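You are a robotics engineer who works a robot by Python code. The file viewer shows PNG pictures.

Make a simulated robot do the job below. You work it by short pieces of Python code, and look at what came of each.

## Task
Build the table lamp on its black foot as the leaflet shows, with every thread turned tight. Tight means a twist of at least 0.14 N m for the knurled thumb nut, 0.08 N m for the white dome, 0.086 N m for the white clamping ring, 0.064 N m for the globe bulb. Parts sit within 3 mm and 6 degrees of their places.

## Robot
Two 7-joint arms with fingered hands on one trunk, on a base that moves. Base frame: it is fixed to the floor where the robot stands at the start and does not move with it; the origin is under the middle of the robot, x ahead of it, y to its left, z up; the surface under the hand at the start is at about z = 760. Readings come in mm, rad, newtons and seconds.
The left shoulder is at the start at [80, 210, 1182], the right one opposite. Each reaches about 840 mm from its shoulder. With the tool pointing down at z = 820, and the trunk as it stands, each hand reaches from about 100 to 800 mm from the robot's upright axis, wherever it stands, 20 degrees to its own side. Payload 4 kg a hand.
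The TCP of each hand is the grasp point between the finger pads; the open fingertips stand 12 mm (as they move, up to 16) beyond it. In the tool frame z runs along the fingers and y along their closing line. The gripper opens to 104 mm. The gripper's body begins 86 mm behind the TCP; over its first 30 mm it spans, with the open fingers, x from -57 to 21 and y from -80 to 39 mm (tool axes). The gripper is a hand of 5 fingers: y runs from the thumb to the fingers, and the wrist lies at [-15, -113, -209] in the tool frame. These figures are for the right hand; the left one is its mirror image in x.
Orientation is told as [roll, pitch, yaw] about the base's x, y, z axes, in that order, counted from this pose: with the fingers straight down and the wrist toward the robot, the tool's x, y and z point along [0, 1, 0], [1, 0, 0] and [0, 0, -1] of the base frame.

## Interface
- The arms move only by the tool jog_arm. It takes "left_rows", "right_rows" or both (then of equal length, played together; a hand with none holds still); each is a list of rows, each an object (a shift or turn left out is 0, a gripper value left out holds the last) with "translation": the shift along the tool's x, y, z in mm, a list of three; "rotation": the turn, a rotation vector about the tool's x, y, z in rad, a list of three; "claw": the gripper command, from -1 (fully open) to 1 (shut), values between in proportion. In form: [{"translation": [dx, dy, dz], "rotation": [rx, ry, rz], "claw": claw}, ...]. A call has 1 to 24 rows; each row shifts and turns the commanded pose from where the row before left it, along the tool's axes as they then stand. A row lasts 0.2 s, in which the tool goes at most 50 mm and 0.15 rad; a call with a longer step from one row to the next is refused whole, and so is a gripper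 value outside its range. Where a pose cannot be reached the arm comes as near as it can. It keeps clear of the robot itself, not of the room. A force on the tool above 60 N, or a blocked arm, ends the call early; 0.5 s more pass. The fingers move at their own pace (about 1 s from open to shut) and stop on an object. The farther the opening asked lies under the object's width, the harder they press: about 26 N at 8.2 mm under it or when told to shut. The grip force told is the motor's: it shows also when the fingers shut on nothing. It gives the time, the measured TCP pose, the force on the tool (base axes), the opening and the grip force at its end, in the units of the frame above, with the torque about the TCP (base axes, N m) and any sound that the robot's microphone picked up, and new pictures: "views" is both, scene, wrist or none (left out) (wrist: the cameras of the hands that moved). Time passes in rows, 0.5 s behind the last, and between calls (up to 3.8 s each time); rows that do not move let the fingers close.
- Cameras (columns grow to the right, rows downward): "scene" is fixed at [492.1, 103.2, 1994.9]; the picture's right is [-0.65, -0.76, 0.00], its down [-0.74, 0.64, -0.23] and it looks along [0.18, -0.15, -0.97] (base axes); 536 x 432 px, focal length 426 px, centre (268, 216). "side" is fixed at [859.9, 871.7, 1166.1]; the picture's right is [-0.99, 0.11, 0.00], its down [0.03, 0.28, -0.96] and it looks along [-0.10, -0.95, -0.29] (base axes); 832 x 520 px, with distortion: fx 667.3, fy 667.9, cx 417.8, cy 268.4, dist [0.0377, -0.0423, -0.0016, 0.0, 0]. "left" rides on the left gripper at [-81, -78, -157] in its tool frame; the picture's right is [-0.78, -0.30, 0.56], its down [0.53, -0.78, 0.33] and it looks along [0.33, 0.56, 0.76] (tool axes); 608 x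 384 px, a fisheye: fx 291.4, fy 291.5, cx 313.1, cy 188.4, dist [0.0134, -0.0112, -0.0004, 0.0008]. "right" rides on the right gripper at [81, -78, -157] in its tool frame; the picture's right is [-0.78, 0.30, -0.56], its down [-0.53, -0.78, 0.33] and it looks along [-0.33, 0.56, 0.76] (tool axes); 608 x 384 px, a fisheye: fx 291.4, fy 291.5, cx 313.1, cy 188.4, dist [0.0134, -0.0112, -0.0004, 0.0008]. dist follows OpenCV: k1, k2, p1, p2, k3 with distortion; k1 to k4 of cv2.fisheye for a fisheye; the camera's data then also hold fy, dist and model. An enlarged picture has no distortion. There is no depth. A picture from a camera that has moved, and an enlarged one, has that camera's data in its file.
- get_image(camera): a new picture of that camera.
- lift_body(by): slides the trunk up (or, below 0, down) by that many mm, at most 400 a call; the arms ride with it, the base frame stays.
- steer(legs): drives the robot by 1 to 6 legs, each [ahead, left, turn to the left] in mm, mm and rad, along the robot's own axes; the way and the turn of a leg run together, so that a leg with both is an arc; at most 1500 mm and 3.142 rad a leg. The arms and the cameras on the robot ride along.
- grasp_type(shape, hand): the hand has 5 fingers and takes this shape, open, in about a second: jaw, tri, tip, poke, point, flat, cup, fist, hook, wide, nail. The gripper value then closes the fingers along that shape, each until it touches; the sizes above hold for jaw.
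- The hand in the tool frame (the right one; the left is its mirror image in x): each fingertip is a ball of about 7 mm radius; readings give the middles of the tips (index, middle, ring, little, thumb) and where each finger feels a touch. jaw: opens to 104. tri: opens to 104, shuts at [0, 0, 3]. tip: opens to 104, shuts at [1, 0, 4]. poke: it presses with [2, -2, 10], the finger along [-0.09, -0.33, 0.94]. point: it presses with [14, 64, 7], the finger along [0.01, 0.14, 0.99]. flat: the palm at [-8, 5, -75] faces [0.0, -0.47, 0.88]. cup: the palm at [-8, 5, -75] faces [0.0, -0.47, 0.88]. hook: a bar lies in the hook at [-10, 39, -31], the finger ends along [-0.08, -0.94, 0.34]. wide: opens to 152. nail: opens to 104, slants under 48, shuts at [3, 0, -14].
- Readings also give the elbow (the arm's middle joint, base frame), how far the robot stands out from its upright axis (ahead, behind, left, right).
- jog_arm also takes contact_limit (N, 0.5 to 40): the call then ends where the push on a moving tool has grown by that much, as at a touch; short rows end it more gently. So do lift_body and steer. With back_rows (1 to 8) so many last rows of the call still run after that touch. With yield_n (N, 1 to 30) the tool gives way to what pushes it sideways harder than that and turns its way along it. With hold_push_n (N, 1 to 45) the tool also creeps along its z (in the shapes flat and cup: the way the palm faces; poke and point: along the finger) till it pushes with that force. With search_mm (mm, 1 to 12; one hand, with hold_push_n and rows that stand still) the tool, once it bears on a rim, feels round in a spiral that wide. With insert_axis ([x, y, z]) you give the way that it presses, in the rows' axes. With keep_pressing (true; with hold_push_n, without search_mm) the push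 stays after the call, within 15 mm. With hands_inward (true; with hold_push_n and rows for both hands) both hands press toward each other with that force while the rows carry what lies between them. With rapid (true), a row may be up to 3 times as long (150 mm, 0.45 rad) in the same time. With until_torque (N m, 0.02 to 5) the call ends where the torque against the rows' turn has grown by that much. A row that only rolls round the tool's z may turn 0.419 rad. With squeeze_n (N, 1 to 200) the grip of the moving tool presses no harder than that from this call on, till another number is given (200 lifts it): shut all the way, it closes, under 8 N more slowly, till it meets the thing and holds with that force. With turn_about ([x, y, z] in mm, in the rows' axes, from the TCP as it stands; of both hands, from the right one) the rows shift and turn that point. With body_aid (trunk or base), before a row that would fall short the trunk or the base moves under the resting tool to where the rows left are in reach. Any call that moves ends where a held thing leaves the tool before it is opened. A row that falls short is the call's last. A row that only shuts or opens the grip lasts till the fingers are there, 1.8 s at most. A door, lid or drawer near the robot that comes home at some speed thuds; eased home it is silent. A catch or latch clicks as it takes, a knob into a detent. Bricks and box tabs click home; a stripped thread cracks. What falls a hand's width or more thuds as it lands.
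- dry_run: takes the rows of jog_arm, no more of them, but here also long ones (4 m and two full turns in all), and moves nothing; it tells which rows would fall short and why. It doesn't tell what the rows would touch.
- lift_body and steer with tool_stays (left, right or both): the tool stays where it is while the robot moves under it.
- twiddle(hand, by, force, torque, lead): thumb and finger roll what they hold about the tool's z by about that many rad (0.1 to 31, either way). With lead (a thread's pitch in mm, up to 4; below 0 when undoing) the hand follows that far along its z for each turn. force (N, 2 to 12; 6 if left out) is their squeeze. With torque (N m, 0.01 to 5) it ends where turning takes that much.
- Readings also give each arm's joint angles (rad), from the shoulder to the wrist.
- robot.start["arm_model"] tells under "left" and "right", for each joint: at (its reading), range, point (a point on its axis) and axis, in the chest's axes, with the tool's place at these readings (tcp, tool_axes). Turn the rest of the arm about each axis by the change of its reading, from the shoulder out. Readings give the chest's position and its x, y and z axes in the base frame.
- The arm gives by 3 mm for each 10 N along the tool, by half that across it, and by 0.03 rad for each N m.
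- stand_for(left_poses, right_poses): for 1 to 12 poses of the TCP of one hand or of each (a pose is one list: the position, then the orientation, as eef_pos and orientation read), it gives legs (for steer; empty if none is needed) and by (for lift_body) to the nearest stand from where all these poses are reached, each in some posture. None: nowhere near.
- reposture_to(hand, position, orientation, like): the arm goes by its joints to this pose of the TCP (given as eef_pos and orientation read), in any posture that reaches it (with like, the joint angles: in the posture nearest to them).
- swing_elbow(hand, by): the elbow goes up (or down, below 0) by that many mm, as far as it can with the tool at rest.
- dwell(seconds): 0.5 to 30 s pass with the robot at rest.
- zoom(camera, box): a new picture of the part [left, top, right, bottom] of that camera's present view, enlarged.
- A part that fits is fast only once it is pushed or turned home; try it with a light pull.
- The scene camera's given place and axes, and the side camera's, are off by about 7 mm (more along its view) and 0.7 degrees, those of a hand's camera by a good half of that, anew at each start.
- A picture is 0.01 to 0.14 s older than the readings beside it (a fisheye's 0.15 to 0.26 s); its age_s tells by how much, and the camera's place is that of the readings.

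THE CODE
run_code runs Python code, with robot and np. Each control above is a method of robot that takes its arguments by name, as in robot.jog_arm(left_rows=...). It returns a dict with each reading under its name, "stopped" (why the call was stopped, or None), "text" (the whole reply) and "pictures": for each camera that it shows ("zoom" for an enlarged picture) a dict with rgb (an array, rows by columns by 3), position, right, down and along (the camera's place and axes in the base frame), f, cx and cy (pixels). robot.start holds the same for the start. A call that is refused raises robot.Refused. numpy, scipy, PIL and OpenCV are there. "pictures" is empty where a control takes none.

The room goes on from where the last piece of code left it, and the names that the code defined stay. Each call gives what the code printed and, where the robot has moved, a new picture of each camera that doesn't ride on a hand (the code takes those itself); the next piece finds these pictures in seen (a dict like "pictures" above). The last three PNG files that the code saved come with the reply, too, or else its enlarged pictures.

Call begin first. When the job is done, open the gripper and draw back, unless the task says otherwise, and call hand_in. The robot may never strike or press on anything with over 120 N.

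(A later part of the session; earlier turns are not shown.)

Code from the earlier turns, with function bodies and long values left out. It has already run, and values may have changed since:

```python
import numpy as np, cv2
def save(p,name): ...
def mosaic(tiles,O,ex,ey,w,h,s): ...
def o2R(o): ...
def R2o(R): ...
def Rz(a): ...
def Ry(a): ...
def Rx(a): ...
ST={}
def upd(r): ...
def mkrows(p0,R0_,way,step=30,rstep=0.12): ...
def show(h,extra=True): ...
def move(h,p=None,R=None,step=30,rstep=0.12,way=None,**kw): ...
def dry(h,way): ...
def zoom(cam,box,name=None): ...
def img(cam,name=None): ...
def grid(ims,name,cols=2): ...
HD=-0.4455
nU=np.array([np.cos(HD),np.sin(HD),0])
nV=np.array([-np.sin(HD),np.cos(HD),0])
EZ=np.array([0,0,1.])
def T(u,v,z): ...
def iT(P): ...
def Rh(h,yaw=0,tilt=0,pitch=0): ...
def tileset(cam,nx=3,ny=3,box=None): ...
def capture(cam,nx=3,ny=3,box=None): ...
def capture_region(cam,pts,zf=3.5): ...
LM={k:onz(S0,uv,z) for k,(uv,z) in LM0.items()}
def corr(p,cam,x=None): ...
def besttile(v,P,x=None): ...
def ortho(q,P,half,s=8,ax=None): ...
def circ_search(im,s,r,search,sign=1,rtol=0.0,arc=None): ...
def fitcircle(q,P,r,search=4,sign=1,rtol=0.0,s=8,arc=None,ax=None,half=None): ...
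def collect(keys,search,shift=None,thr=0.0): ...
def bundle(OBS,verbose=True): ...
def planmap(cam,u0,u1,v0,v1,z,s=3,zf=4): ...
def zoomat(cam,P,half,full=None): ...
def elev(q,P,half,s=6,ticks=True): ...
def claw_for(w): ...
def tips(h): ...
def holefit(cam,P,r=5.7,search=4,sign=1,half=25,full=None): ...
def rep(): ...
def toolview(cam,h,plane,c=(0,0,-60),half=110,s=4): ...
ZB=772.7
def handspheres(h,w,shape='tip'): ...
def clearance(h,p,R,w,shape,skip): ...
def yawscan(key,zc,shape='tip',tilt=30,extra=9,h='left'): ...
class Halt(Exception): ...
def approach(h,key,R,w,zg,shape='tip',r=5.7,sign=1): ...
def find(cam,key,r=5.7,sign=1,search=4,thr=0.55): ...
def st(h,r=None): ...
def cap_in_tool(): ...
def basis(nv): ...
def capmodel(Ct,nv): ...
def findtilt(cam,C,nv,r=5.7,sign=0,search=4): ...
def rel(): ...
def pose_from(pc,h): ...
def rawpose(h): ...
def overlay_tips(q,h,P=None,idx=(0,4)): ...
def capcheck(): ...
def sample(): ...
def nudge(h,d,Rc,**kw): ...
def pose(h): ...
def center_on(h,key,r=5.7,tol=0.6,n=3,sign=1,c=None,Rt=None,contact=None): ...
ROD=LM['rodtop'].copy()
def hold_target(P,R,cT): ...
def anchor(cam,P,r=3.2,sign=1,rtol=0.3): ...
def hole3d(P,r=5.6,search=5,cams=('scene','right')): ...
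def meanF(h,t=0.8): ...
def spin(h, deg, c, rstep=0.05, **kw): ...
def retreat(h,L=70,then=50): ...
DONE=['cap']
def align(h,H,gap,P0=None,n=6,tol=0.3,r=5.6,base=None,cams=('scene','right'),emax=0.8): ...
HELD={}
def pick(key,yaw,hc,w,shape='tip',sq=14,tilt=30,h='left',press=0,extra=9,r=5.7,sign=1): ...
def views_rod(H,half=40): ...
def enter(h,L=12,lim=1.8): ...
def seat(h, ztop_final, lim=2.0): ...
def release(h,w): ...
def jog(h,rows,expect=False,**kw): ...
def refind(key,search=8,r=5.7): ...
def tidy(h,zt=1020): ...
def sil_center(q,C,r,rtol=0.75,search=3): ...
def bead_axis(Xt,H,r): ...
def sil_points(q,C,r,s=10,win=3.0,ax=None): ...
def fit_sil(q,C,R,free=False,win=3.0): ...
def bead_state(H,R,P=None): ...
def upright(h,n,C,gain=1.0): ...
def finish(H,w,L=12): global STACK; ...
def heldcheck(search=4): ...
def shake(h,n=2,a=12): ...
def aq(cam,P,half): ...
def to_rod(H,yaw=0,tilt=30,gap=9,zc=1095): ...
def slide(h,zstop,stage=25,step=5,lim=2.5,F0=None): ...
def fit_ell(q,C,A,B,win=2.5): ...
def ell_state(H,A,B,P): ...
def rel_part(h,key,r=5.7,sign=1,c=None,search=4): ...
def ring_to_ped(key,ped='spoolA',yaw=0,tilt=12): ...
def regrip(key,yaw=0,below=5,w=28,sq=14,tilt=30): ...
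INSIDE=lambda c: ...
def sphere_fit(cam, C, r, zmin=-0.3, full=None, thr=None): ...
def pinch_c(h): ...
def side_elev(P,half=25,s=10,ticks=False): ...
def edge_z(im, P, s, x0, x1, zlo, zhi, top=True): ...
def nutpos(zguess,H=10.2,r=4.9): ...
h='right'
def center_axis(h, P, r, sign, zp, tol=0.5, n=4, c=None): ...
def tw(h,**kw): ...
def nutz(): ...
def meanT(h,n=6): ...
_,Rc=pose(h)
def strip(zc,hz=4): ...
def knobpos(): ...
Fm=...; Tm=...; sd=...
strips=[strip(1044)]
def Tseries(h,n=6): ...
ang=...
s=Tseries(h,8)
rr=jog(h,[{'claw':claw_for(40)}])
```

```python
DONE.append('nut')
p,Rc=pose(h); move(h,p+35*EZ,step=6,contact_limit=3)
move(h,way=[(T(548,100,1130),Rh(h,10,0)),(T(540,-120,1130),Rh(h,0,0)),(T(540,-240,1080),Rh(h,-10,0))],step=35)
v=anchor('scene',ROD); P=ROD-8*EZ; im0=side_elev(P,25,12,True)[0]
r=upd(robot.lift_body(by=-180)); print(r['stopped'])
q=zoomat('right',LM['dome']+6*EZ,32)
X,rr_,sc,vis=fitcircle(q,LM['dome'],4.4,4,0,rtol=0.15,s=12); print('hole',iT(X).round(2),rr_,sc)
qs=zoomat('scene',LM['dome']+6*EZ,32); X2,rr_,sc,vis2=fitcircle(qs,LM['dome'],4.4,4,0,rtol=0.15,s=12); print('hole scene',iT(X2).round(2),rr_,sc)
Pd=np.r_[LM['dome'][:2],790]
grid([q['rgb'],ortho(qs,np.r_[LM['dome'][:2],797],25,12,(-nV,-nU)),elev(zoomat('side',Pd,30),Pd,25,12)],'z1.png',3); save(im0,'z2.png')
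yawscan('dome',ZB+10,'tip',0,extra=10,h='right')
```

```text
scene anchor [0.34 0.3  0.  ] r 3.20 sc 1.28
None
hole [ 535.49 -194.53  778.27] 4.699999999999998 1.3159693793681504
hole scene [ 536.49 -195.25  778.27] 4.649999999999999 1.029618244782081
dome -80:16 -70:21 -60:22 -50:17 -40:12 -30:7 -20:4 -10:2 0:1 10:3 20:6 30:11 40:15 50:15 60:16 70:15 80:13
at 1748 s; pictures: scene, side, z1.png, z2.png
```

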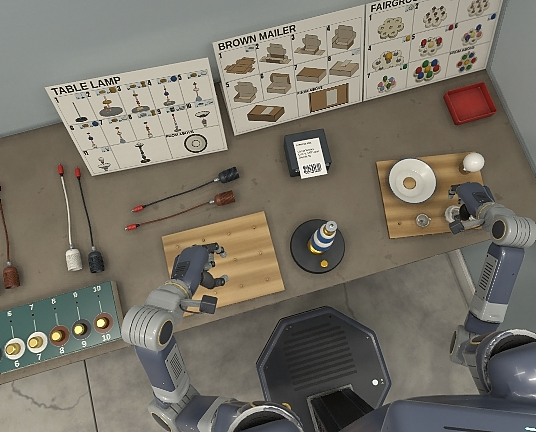

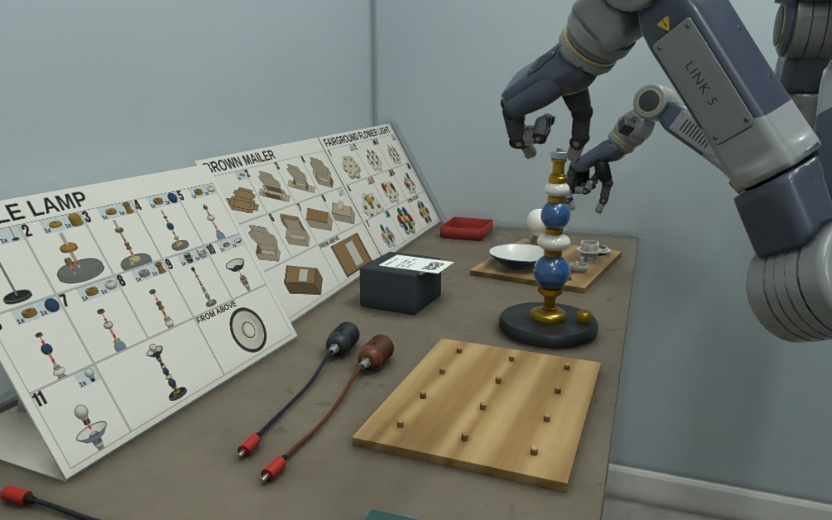

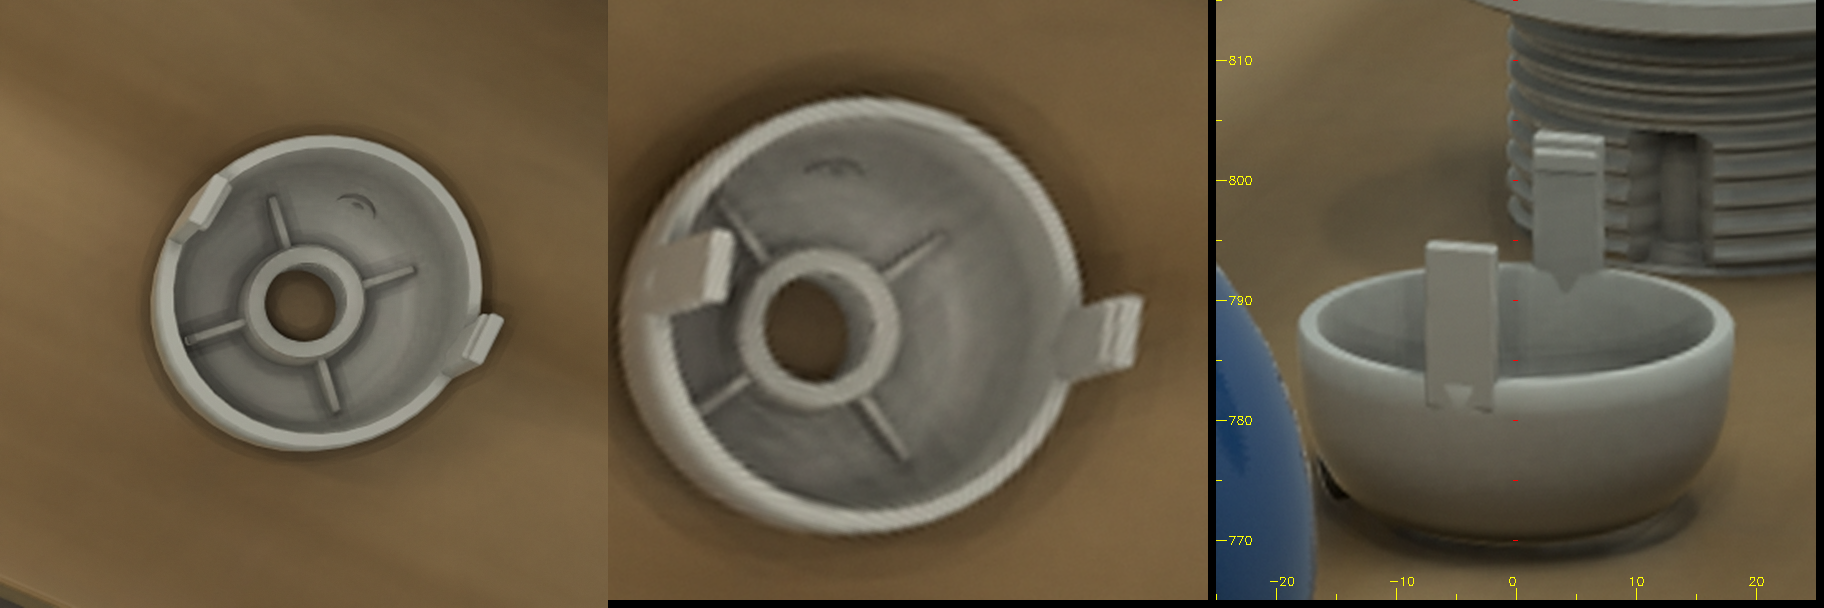

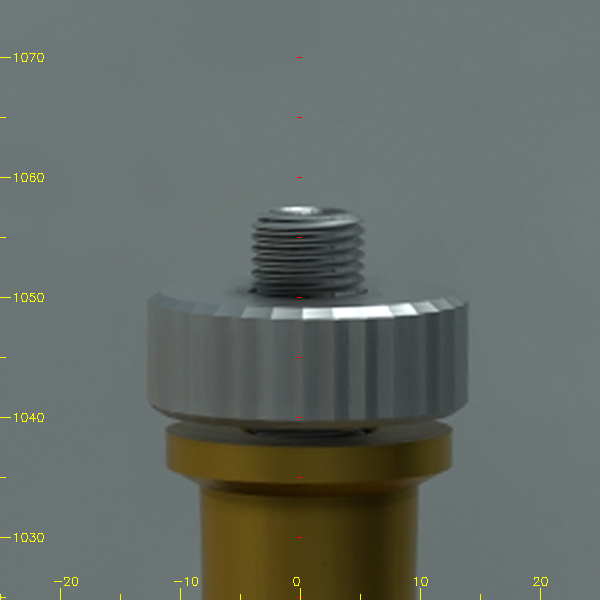

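```python
LM['dome']=T(536.4,-195.1,778.3)
def pick2(key,yaw,hc,w,r,h='right',shape='tip',sq=10,extra=10,ztop=None,sign=0,zhover=900,close=True,tilt=0):
    R=Rh(h,yaw,tilt)
    if ST[h+'_shape']!=shape: upd(robot.grasp_type(shape=shape,hand=h))
    jog(h,[{'claw':claw_for(w+extra)}],squeeze_n=200)
    c=pinch_c(h); pg=np.r_[LM[key][:2],ZB+hc]-R@c; zt=ztop+14
    way=[(np.r_[pg[:2],zhover],R),(np.r_[pg[:2],zt],R)]
    t=dry(h,way+[(pg,R),(pg+T(6,0,-4),R)])
    if not t.startswith('every'): raise Halt(t)
    move(h,way=way[:1],step=30,rstep=0.12); move(h,way=way[1:],step=10,contact_limit=3)
    center_on(h,key,r,sign=sign,n=2,tol=1.0,contact=2.5)
    p,Rc=pose(h); move(h,np.r_[p[:2],pg[2]],step=4,contact_limit=2.5)
    center_axis(h,LM[key],r,sign,ZB+hc,tol=0.7,n=3)
def close2(key,r,w,h='right',sq=10,sign=0,lift=14):
    jog(h,[{'claw':1}],squeeze_n=3)
    rr=jog(h,[{'claw':1}]+[{}]*3,squeeze_n=sq); st(h,rr)
    if not rr.get(h+'_touch') or rr[h+'_touch'][0] is None or rr[h+'_touch'][4] is None: raise Halt('no touch')
    e,Rc,ct=rel_part(h,key,r,sign); HELD.update(key=key,c=ct,n=Rc.T@EZ,r=r,h=h,w=w); print('  feature in tool',ct.round(2),'above pinch %.1f'%e[2])
    p,Rc=pose(h); move(h,p+lift*EZ,step=2); heldcheck(); print('  weight',meanF(h))
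pick2('dome',-45,11,36,4.7,ztop=800)
grid([zoomat('right',LM['dome']+6*EZ,40)['rgb'],elev(zoomat('side',Pd,50),Pd,40,7.5)],'z1.png',2)
```

```text
err uv [-0.32 -0.3 ] top above pinch -31.6
  axis err uv [-0.12  1.97] pinch z 784.6
  axis err uv [-0.19  0.69] pinch z 782.3
  axis err uv [ 0.07 -2.05] pinch z 785.5
  axis err uv [-0.24  0.67] pinch z 784.1
at 1758 s; pictures: scene, side, z1.png
```

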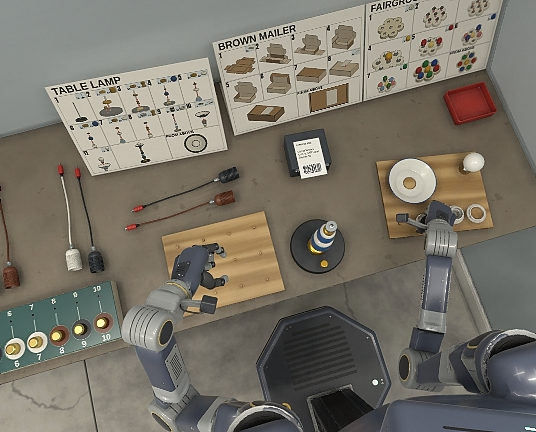

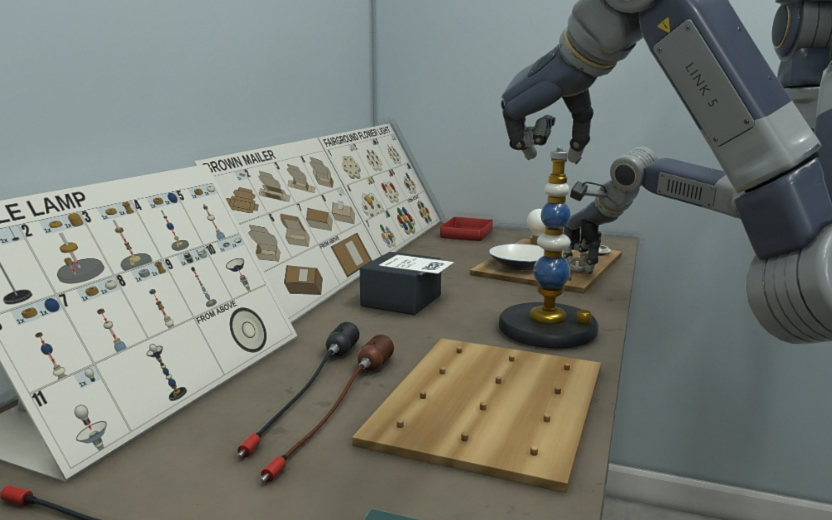

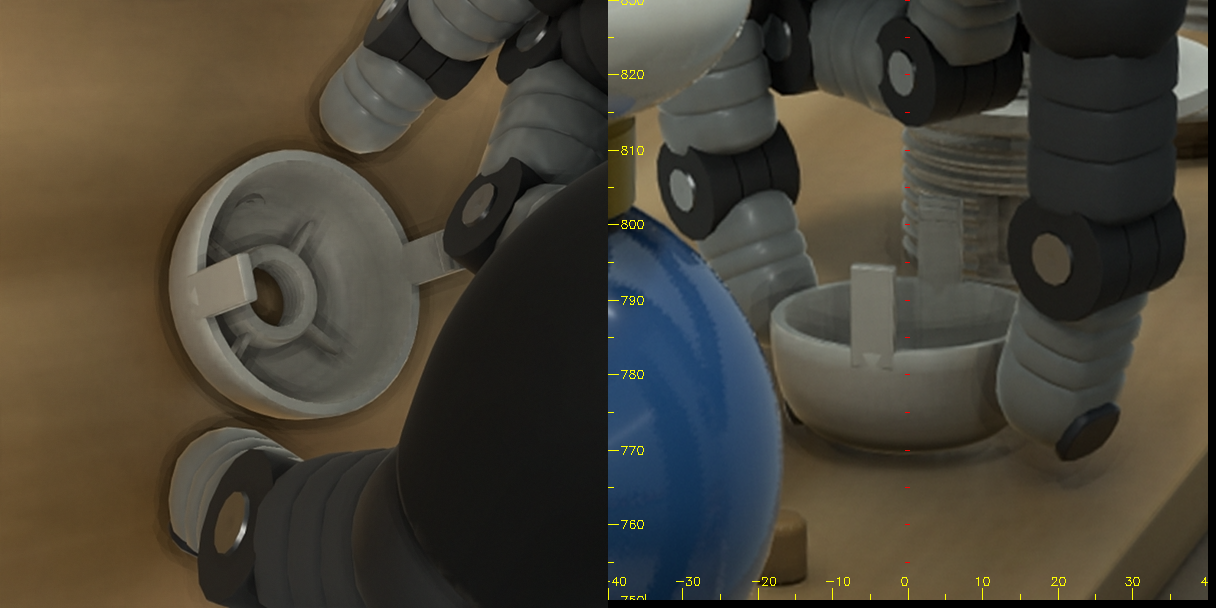

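```python
close2('dome',4.7,36,sq=9)
grid([zoomat('right',LM['dome']+20*EZ,40)['rgb'],elev(zoomat('side',Pd+12*EZ,50),Pd+12*EZ,40,7.5)],'z1.png',2)
```

```text
right pos [ 399.3 -407.   787.3] ori [-1.000e-03 -2.000e-03 -1.231e+00] F [1.4, -0.1, -0.2] T [-0.02, -0.01, -0.01] open 30.5 gf 9.2
   tips [1.0, 21.0, 3.9] [-8.3, -2.4, -57.9] [0.4, -24.3, 3.5] touch [[0.0, 16.4, 3.6], None, None, None, [0.3, -18.7, 1.8]] meanF [-0.13, -0.01, -0.02]
  feature in tool [ 0.91 -1.14  9.  ] above pinch -5.7
   held top in tool [ 0.92 -1.16  9.  ] sc 0.83 open 30.5
  weight [-0.04 -0.15  0.05]
at 1763 s; pictures: scene, side, z1.png
```

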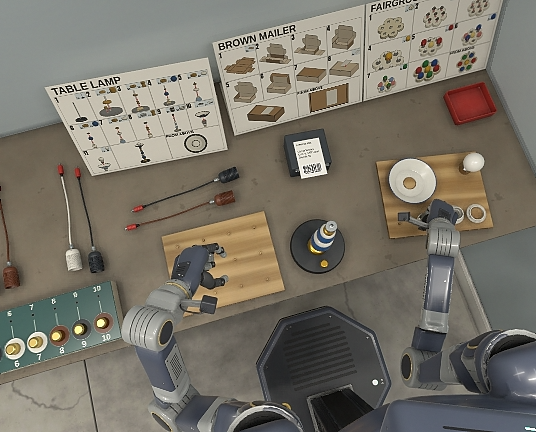

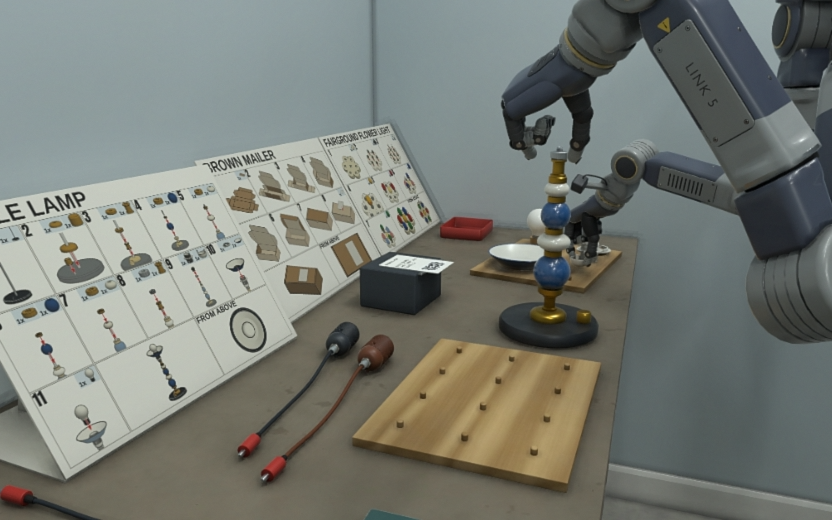

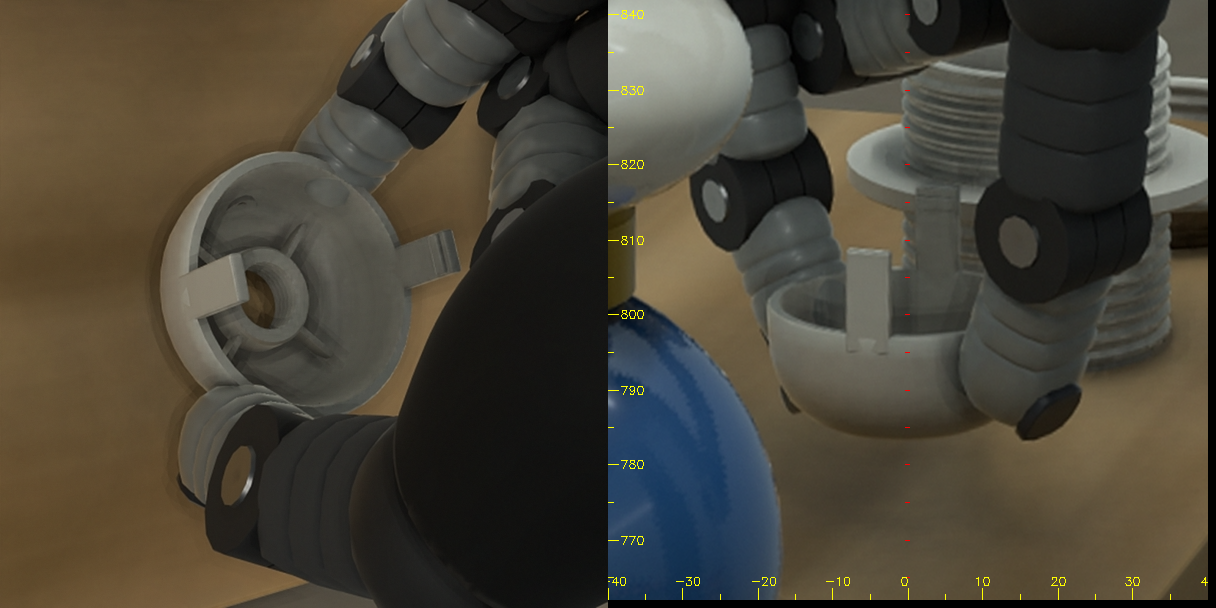

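```python
def carry_to(P,yaw,h='right',via=True,lift=180,zlow=925):
    # P: where the held feature shall go
    p,Rc=pose(h); 
    if p[2]<zlow-5: move(h,way=[(p+20*EZ,None),(np.r_[p[:2],zlow],None)],step=12); heldcheck()
    if lift:
        r=upd(robot.lift_body(by=lift))
        if r['stopped']: raise Halt(r['stopped'])
    R=Rh(h,yaw,0); c=HELD['c']; tg=P-R@c; p,Rc=pose(h); u,v,_=iT(p)
    way=[(T(555,min(-100,v+60),max(tg[2]+30,p[2])),Rh(h,(yaw+np.degrees(ST[h+'_orientation'][2]-HD))/2,0)),(tg+20*EZ-50*nV,R),(tg+15*EZ,R),(tg,R)]
    t=dry(h,way)
    if not t.startswith('every'): raise Halt(t)
    move(h,way=way[:3],step=16,rstep=0.07); move(h,way=way[3:],step=5,contact_limit=2)
    print(heldcheck().round(2),ST[h+'_joint angles'],iT(ST[h+'_elbow']).round())
carry_to(ROD+(5.6+12)*EZ,15)
P=ROD+17*EZ
grid([side_elev(P,30,10,True)[0],zoomat('scene',P,30)['rgb'],zoomat('right',P,40)['rgb']],'z1.png',3)
```

```text
held top in tool [ 1.21 -1.07  8.99] sc 0.93 open 30.5
   held top in tool [ 1.27 -0.99  8.99] sc 0.88 open 30.5
[ 1.27 -0.99  8.99] [0.588, 0.417, -1.274, 1.99, 0.098, -1.525, 0.541] [ 289. -129. 1133.]
at 1775 s; pictures: scene, side, z1.png
```

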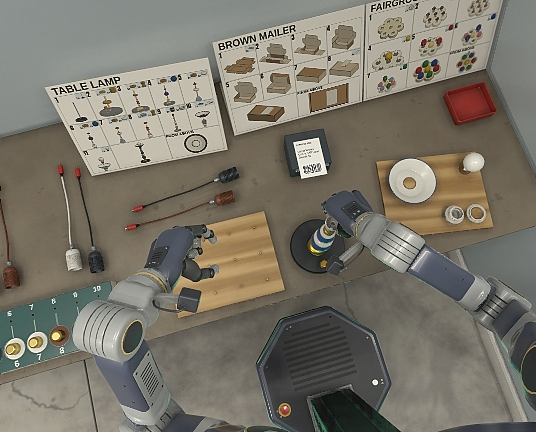

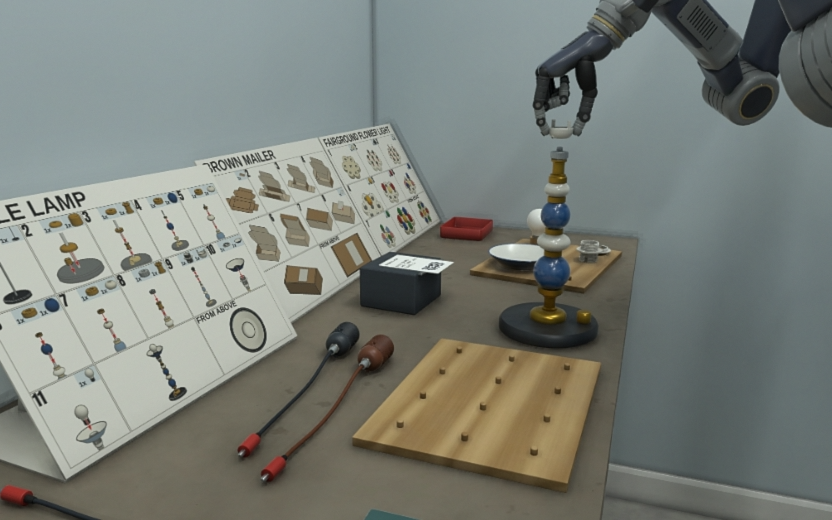

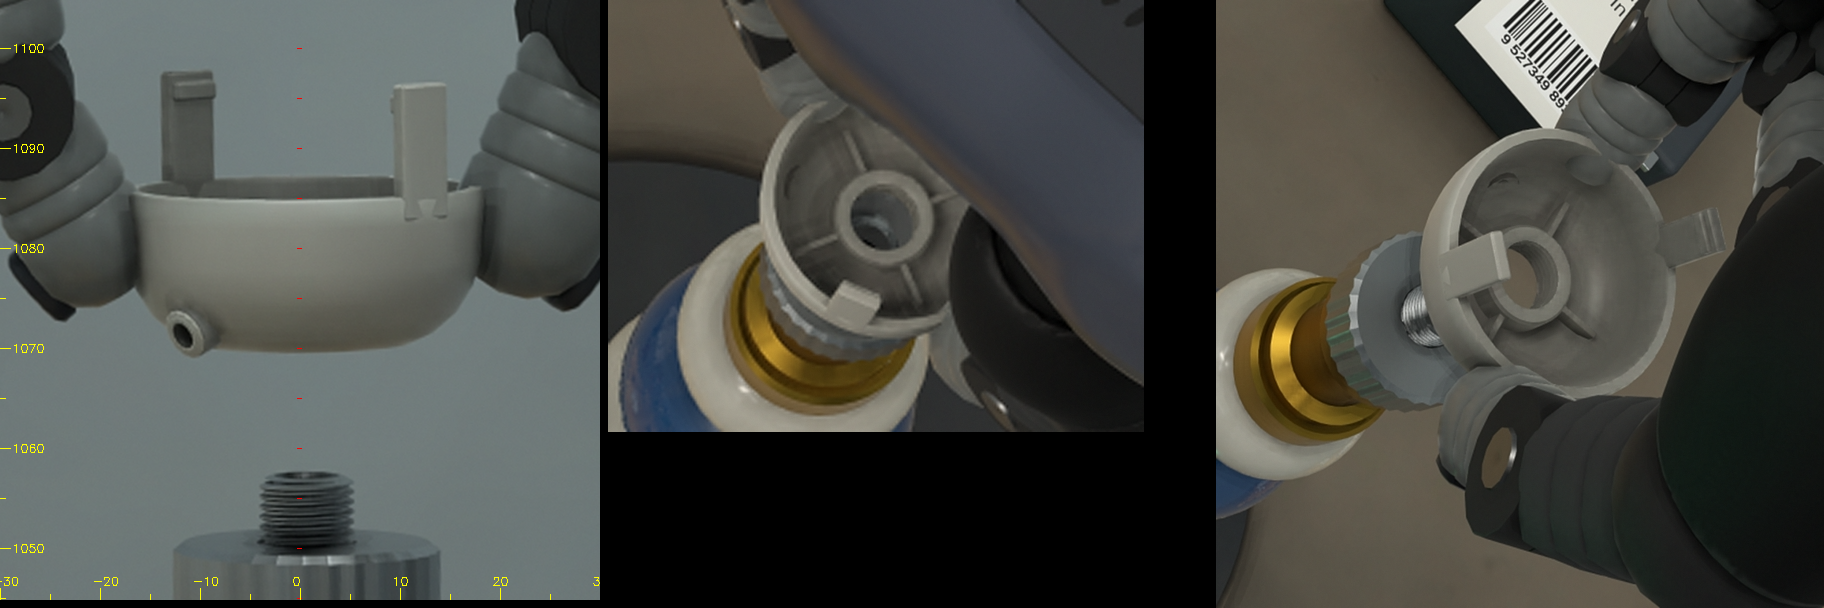

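```python
def domepos(zguess):
    P=np.r_[ROD[:2],zguess+5]; im,q=side_elev(P)
    zt=edge_z(im,P,10,-4,4,zguess+7,zguess+15)-1.1+0.6-9.9
    qs=aq('scene',np.r_[ROD[:2],zt],30); X,rr,sc,vis=fitcircle(qs,np.r_[ROD[:2],zt],4.6,3,0,rtol=0.12,s=12)
    return X,rr,sc,vis
def servo(posf,tg,h='right',tol=0.25,n=7,ztol=1.0):
    p,Rc=pose(h); zg=(p+Rc@HELD['c'])[2]
    for i in range(n+1):
        X,rr,sc,vis=posf(zg); d=tg-X; print('  off',iT(-d).round(2),'r %.2f sc %.2f'%(rr,sc))
        if sc<0.5: save(vis,'bad.png'); raise Halt('not seen')
        if (np.linalg.norm(d[:2])<tol and abs(d[2])<ztol) or i==n: return X,vis
        if np.linalg.norm(d[:2])<1.5: d[:2]*=0.7
        if abs(d[2])<0.7: d[2]=0
        k=int(np.ceil(np.linalg.norm(d)/4)); jog(h,[{'translation':[float(t) for t in Rc.T@d/k]}]*k,contact_limit=2); zg=X[2]+d[2]
X,vis=servo(domepos,ROD+(5.6+2)*EZ)
ims=[side_elev(ROD+8*EZ,25,12,True)[0]]
if np.linalg.norm((X-ROD)[:2])<0.35:
    rr=jog(h,[{'translation':[0,0,0.5]}]*18,contact_limit=1.8,expect=True); st(h,rr); print(iT(meanF(h)).round(2))
    p,Rc=pose(h); X,r_,sc,vis=domepos((p+Rc@HELD['c'])[2]); print(iT(X-ROD).round(2),sc)
ims+=[side_elev(ROD+8*EZ,25,12,True)[0],cv2.resize(vis,(600,600))]; grid(ims,'z1.png',3)
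```

```text
off [ 0.3   0.06 11.24] r 4.73 sc 1.02
  off [-0.22 -1.1  -2.6 ] r 4.68 sc 1.16
  off [-0.5   0.82  3.13] r 4.63 sc 1.15
  off [ 0.26 -0.46 -0.09] r 4.63 sc 1.18
  off [ 0.18 -0.26  0.04] r 4.63 sc 1.17
  off [-0.5   0.98 -0.5 ] r 4.68 sc 1.02
  off [-0.18  0.38 -0.67] r 4.68 sc 1.11
  off [ 0.42 -0.54 -0.05] r 4.63 sc 1.17
at 1780 s; pictures: scene, side, z1.png
```

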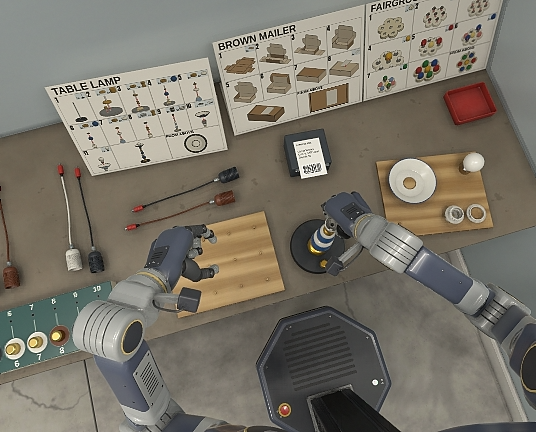

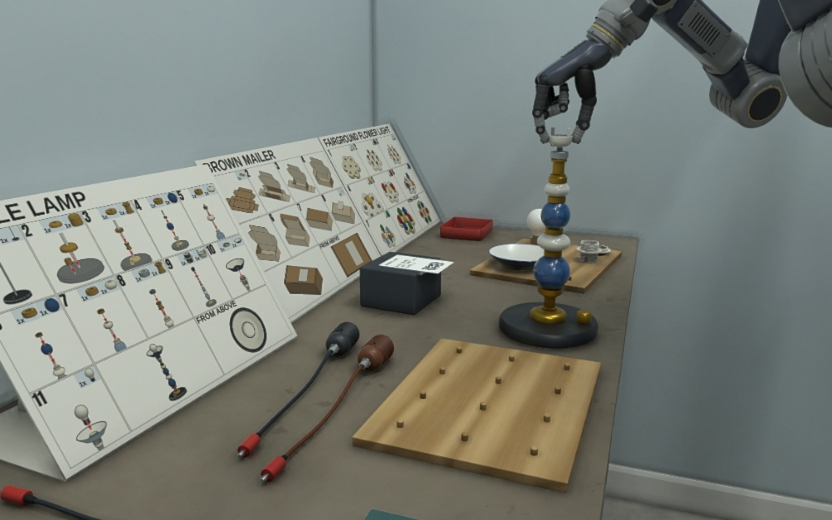

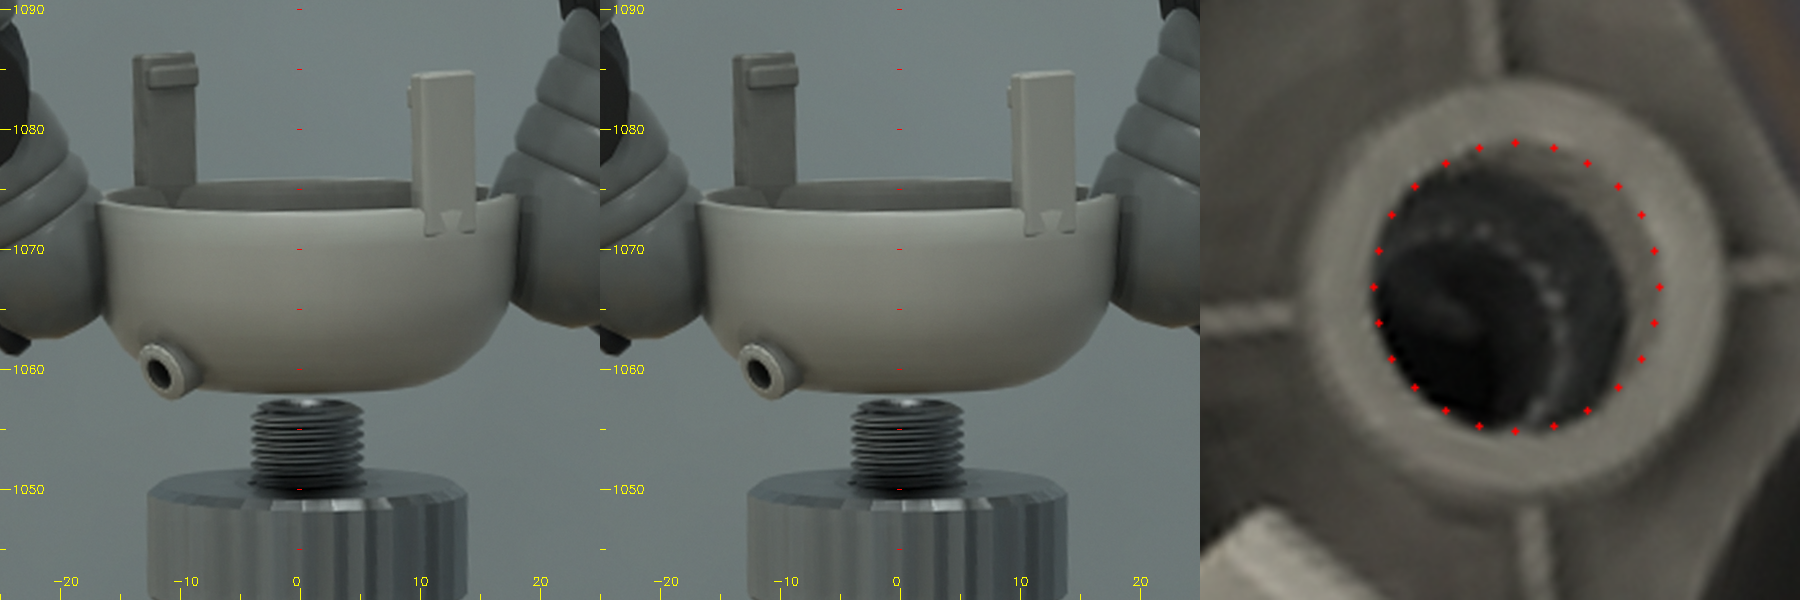

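```python
X,vis=servo(domepos,ROD+(5.6+1.8)*EZ,tol=0.35,n=8)
ims=[side_elev(ROD+8*EZ,25,12,True)[0]]
if np.linalg.norm((X-ROD)[:2])<0.45:
    rr=jog(h,[{'translation':[0,0,0.5]}]*18,contact_limit=1.8,expect=True); st(h,rr); print(iT(meanF(h)).round(2))
    p,Rc=pose(h); X,r_,sc,vis=domepos((p+Rc@HELD['c'])[2]); print(iT(X-ROD).round(2),sc)
ims+=[side_elev(ROD+8*EZ,25,12,True)[0],cv2.resize(vis,(600,600))]; grid(ims,'z1.png',3)
```

```text
off [ 0.86 -1.1  -2.46] r 4.68 sc 1.17
  off [-0.42 -0.14  2.34] r 4.68 sc 1.17
  off [ 0.5  0.7 -0.2] r 4.63 sc 1.12
  off [ 0.38 -0.34  0.45] r 4.68 sc 1.16
  off [-0.86  0.02 -0.23] r 4.63 sc 1.11
  off [0.3  0.9  0.51] r 4.63 sc 1.12
  off [ 0.1  -0.02 -0.03] r 4.68 sc 1.19
STOPPED: stopped in row 9 (right hand): the force on the tool changed by as muc
right pos [ 547.7 -127.7 1069.5] ori [ 0.002  0.002 -0.177] F [0.4, 1.0, -1.7] T [0.0, -0.03, 0.02] open 30.5 gf 9.2
   tips [0.1, 20.6, 3.7] [-8.3, -2.4, -57.9] [-0.2, -24.3, 3.1] touch [[-0.2, 16.6, 3.2], None, None, None, [-0.2, -19.2, 2.0]] meanF None
[ 0.74  1.34 -1.64]
[0.38 0.26 3.98] 1.0133525589829313
at 1786 s; pictures: scene, side, z1.png
```

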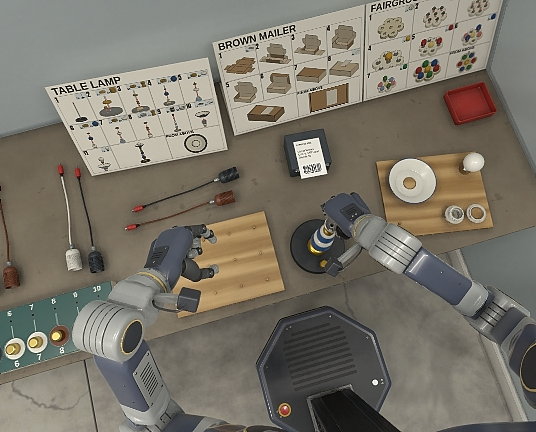

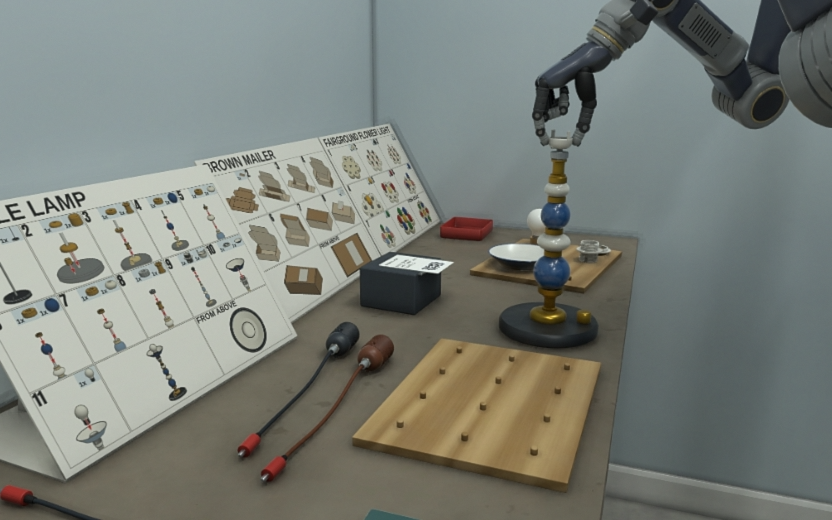

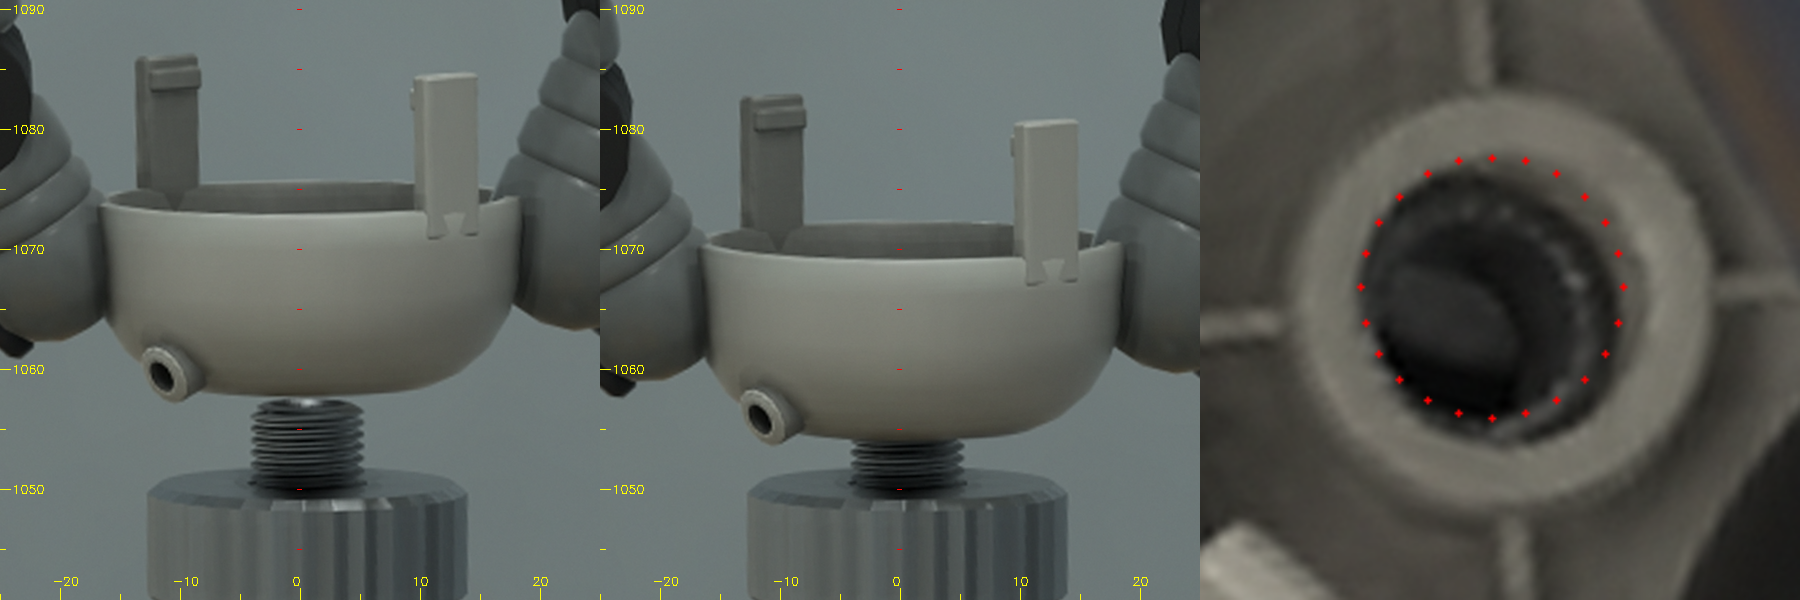

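```python
def domez():
    P=ROD+12*EZ; im,q=side_elev(P,25,12); return im
_,Rc=pose(h); nudge(h,0.25*nU+0.45*nV-0.5*EZ,Rc); print(iT(meanF(h)).round(2))
rr=jog(h,[{}]*5,hold_push_n=2,expect=True); st(h,rr); print(iT(meanF(h)).round(2))
ims=[side_elev(ROD+8*EZ,25,12,True)[0]]
r=tw(h,by=3.2,force=4,torque=0.05,lead=1.25)
ims.append(side_elev(ROD+8*EZ,25,12,True)[0]); ims.append(zoomat('scene',ROD+8*EZ,30)['rgb']); grid(ims,'z1.png',3)
```

```text
[0.38 0.64 0.51]
right pos [ 546.2 -127.6 1069.9] ori [ 0.001 -0.002 -0.181] F [1.4, 1.2, 3.3] T [0.02, 0.0, -0.04] open 30.5 gf 9.1
   tips [0.1, 20.6, 3.7] [-8.3, -2.4, -57.9] [-0.2, -24.3, 3.1] touch [[-0.6, 16.9, 2.7], None, None, None, [-0.5, -18.2, 2.2]] meanF [0.83, 0.6, 1.75]
[1.16 1.65 2.66]
time: 1802.2 | fingers rolled: 3.229 | strokes: 6 | stopped: None
right pos [ 547.3 -127.4 1067.9] ori [ 0.001 -0.001 -0.181] F [1.0, -0.5, 0.1] T [-0.01, -0.02, -0.01] open 32.4 gf 0.0
   tips [8.8, 24.5, 5.0] [-8.0, -2.8, -51.4] [-10.3, -25.0, 2.9] touch None meanF None
at 1802 s; pictures: scene, side, z1.png
```

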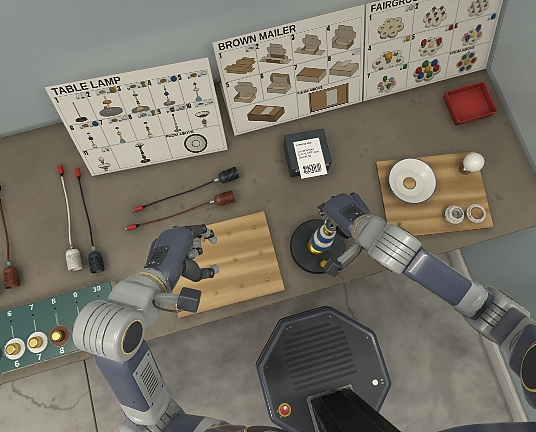

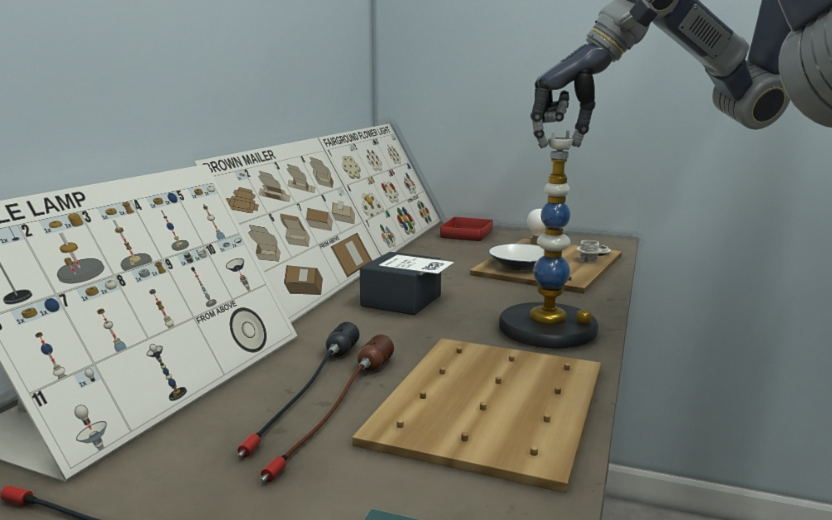

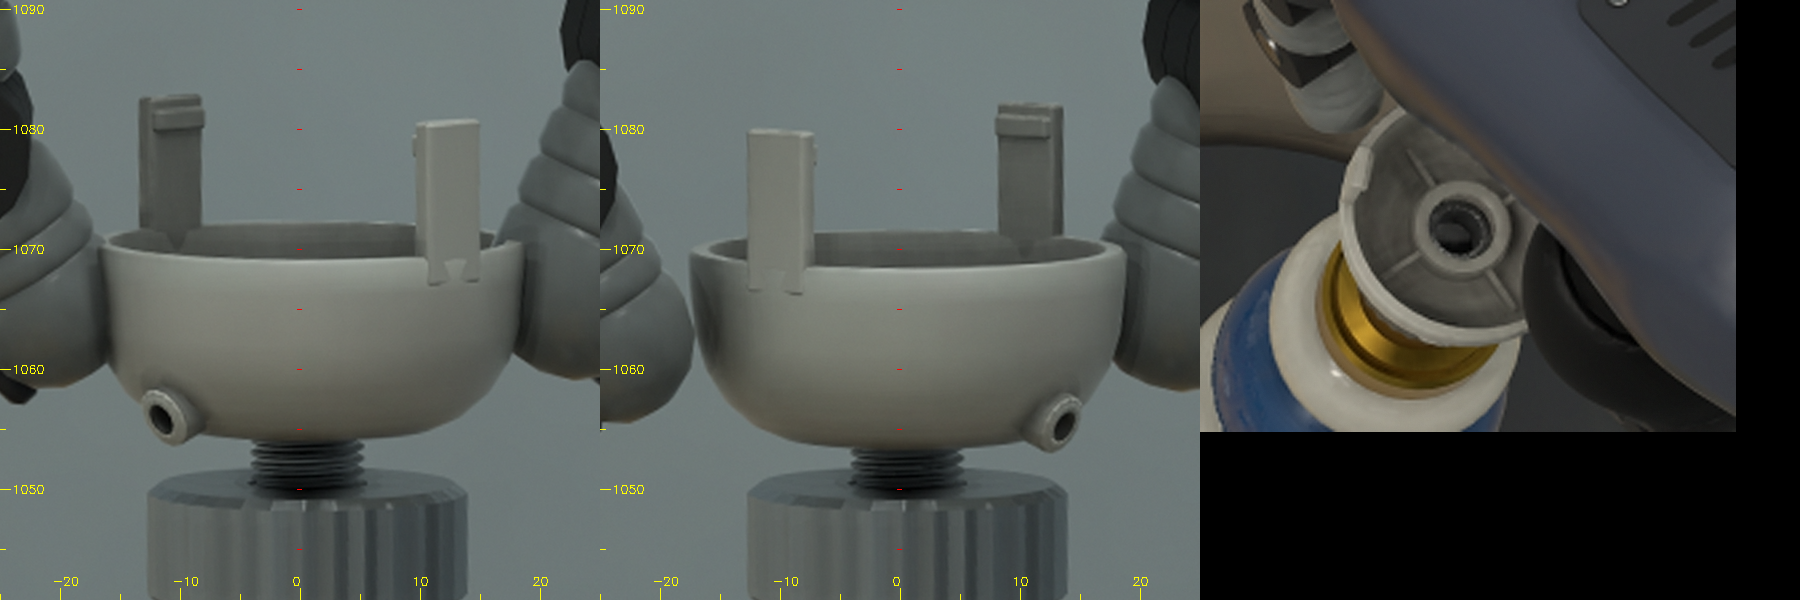

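```python
def rimz():
    P=ROD+10*EZ; im,q=side_elev(P,25,12); return edge_z(im,P,12,-3,3,1048,1058,top=False),im
ims=[]
for i in range(3):
    r=tw(h,by=5,force=4,torque=0.05,lead=0.8)
    ims.append(side_elev(ROD+8*EZ,25,12,True)[0])
    if r['stopped']: break
grid(ims,'z1.png',3)
```

```text
time: 1821.0 | fingers rolled: 4.957 | strokes: 8 | stopped: None
right pos [ 548.  -126.5 1067.5] ori [ 0.001 -0.001 -0.181] F [-0.8, -0.5, -0.8] T [0.0, 0.0, -0.03] open 33.4 gf 0.2
   tips [5.6, 26.0, 5.0] [-8.2, -4.0, -48.1] [-7.4, -27.1, 4.3] touch None meanF [-0.94, -0.1, -0.08]
time: 1839.6 | fingers rolled: 4.957 | strokes: 8 | stopped: None
right pos [ 546.8 -126.5 1066.9] ori [ 0.001 -0.001 -0.181] F [-0.3, -0.6, -0.2] T [0.02, 0.04, 0.01] open 32.4 gf 0.1
   tips [8.0, 24.2, 4.7] [-8.5, -3.6, -47.4] [-8.0, -28.3, 3.7] touch None meanF [0.08, -0.01, 0.19]
time: 1858.7 | fingers rolled: 4.869 | strokes: 8 | stopped: the twist at the wrist rose to the torque asked for | stopped: the twist at the wrist rose to the torque asked for
right pos [ 546.8 -126.6 1066.4] ori [ 0.001 -0.001 -0.181] F [-0.3, -0.3, 0.4] T [0.0, -0.03, 0.0] open 37.6 gf 0.0
   tips [4.0, 25.5, 4.3] [-9.4, -3.2, -45.5] [-4.4, -27.2, 3.7] touch None meanF [-1.12, 0.24, 0.22]
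at 1859 s; pictures: scene, side, z1.png
```

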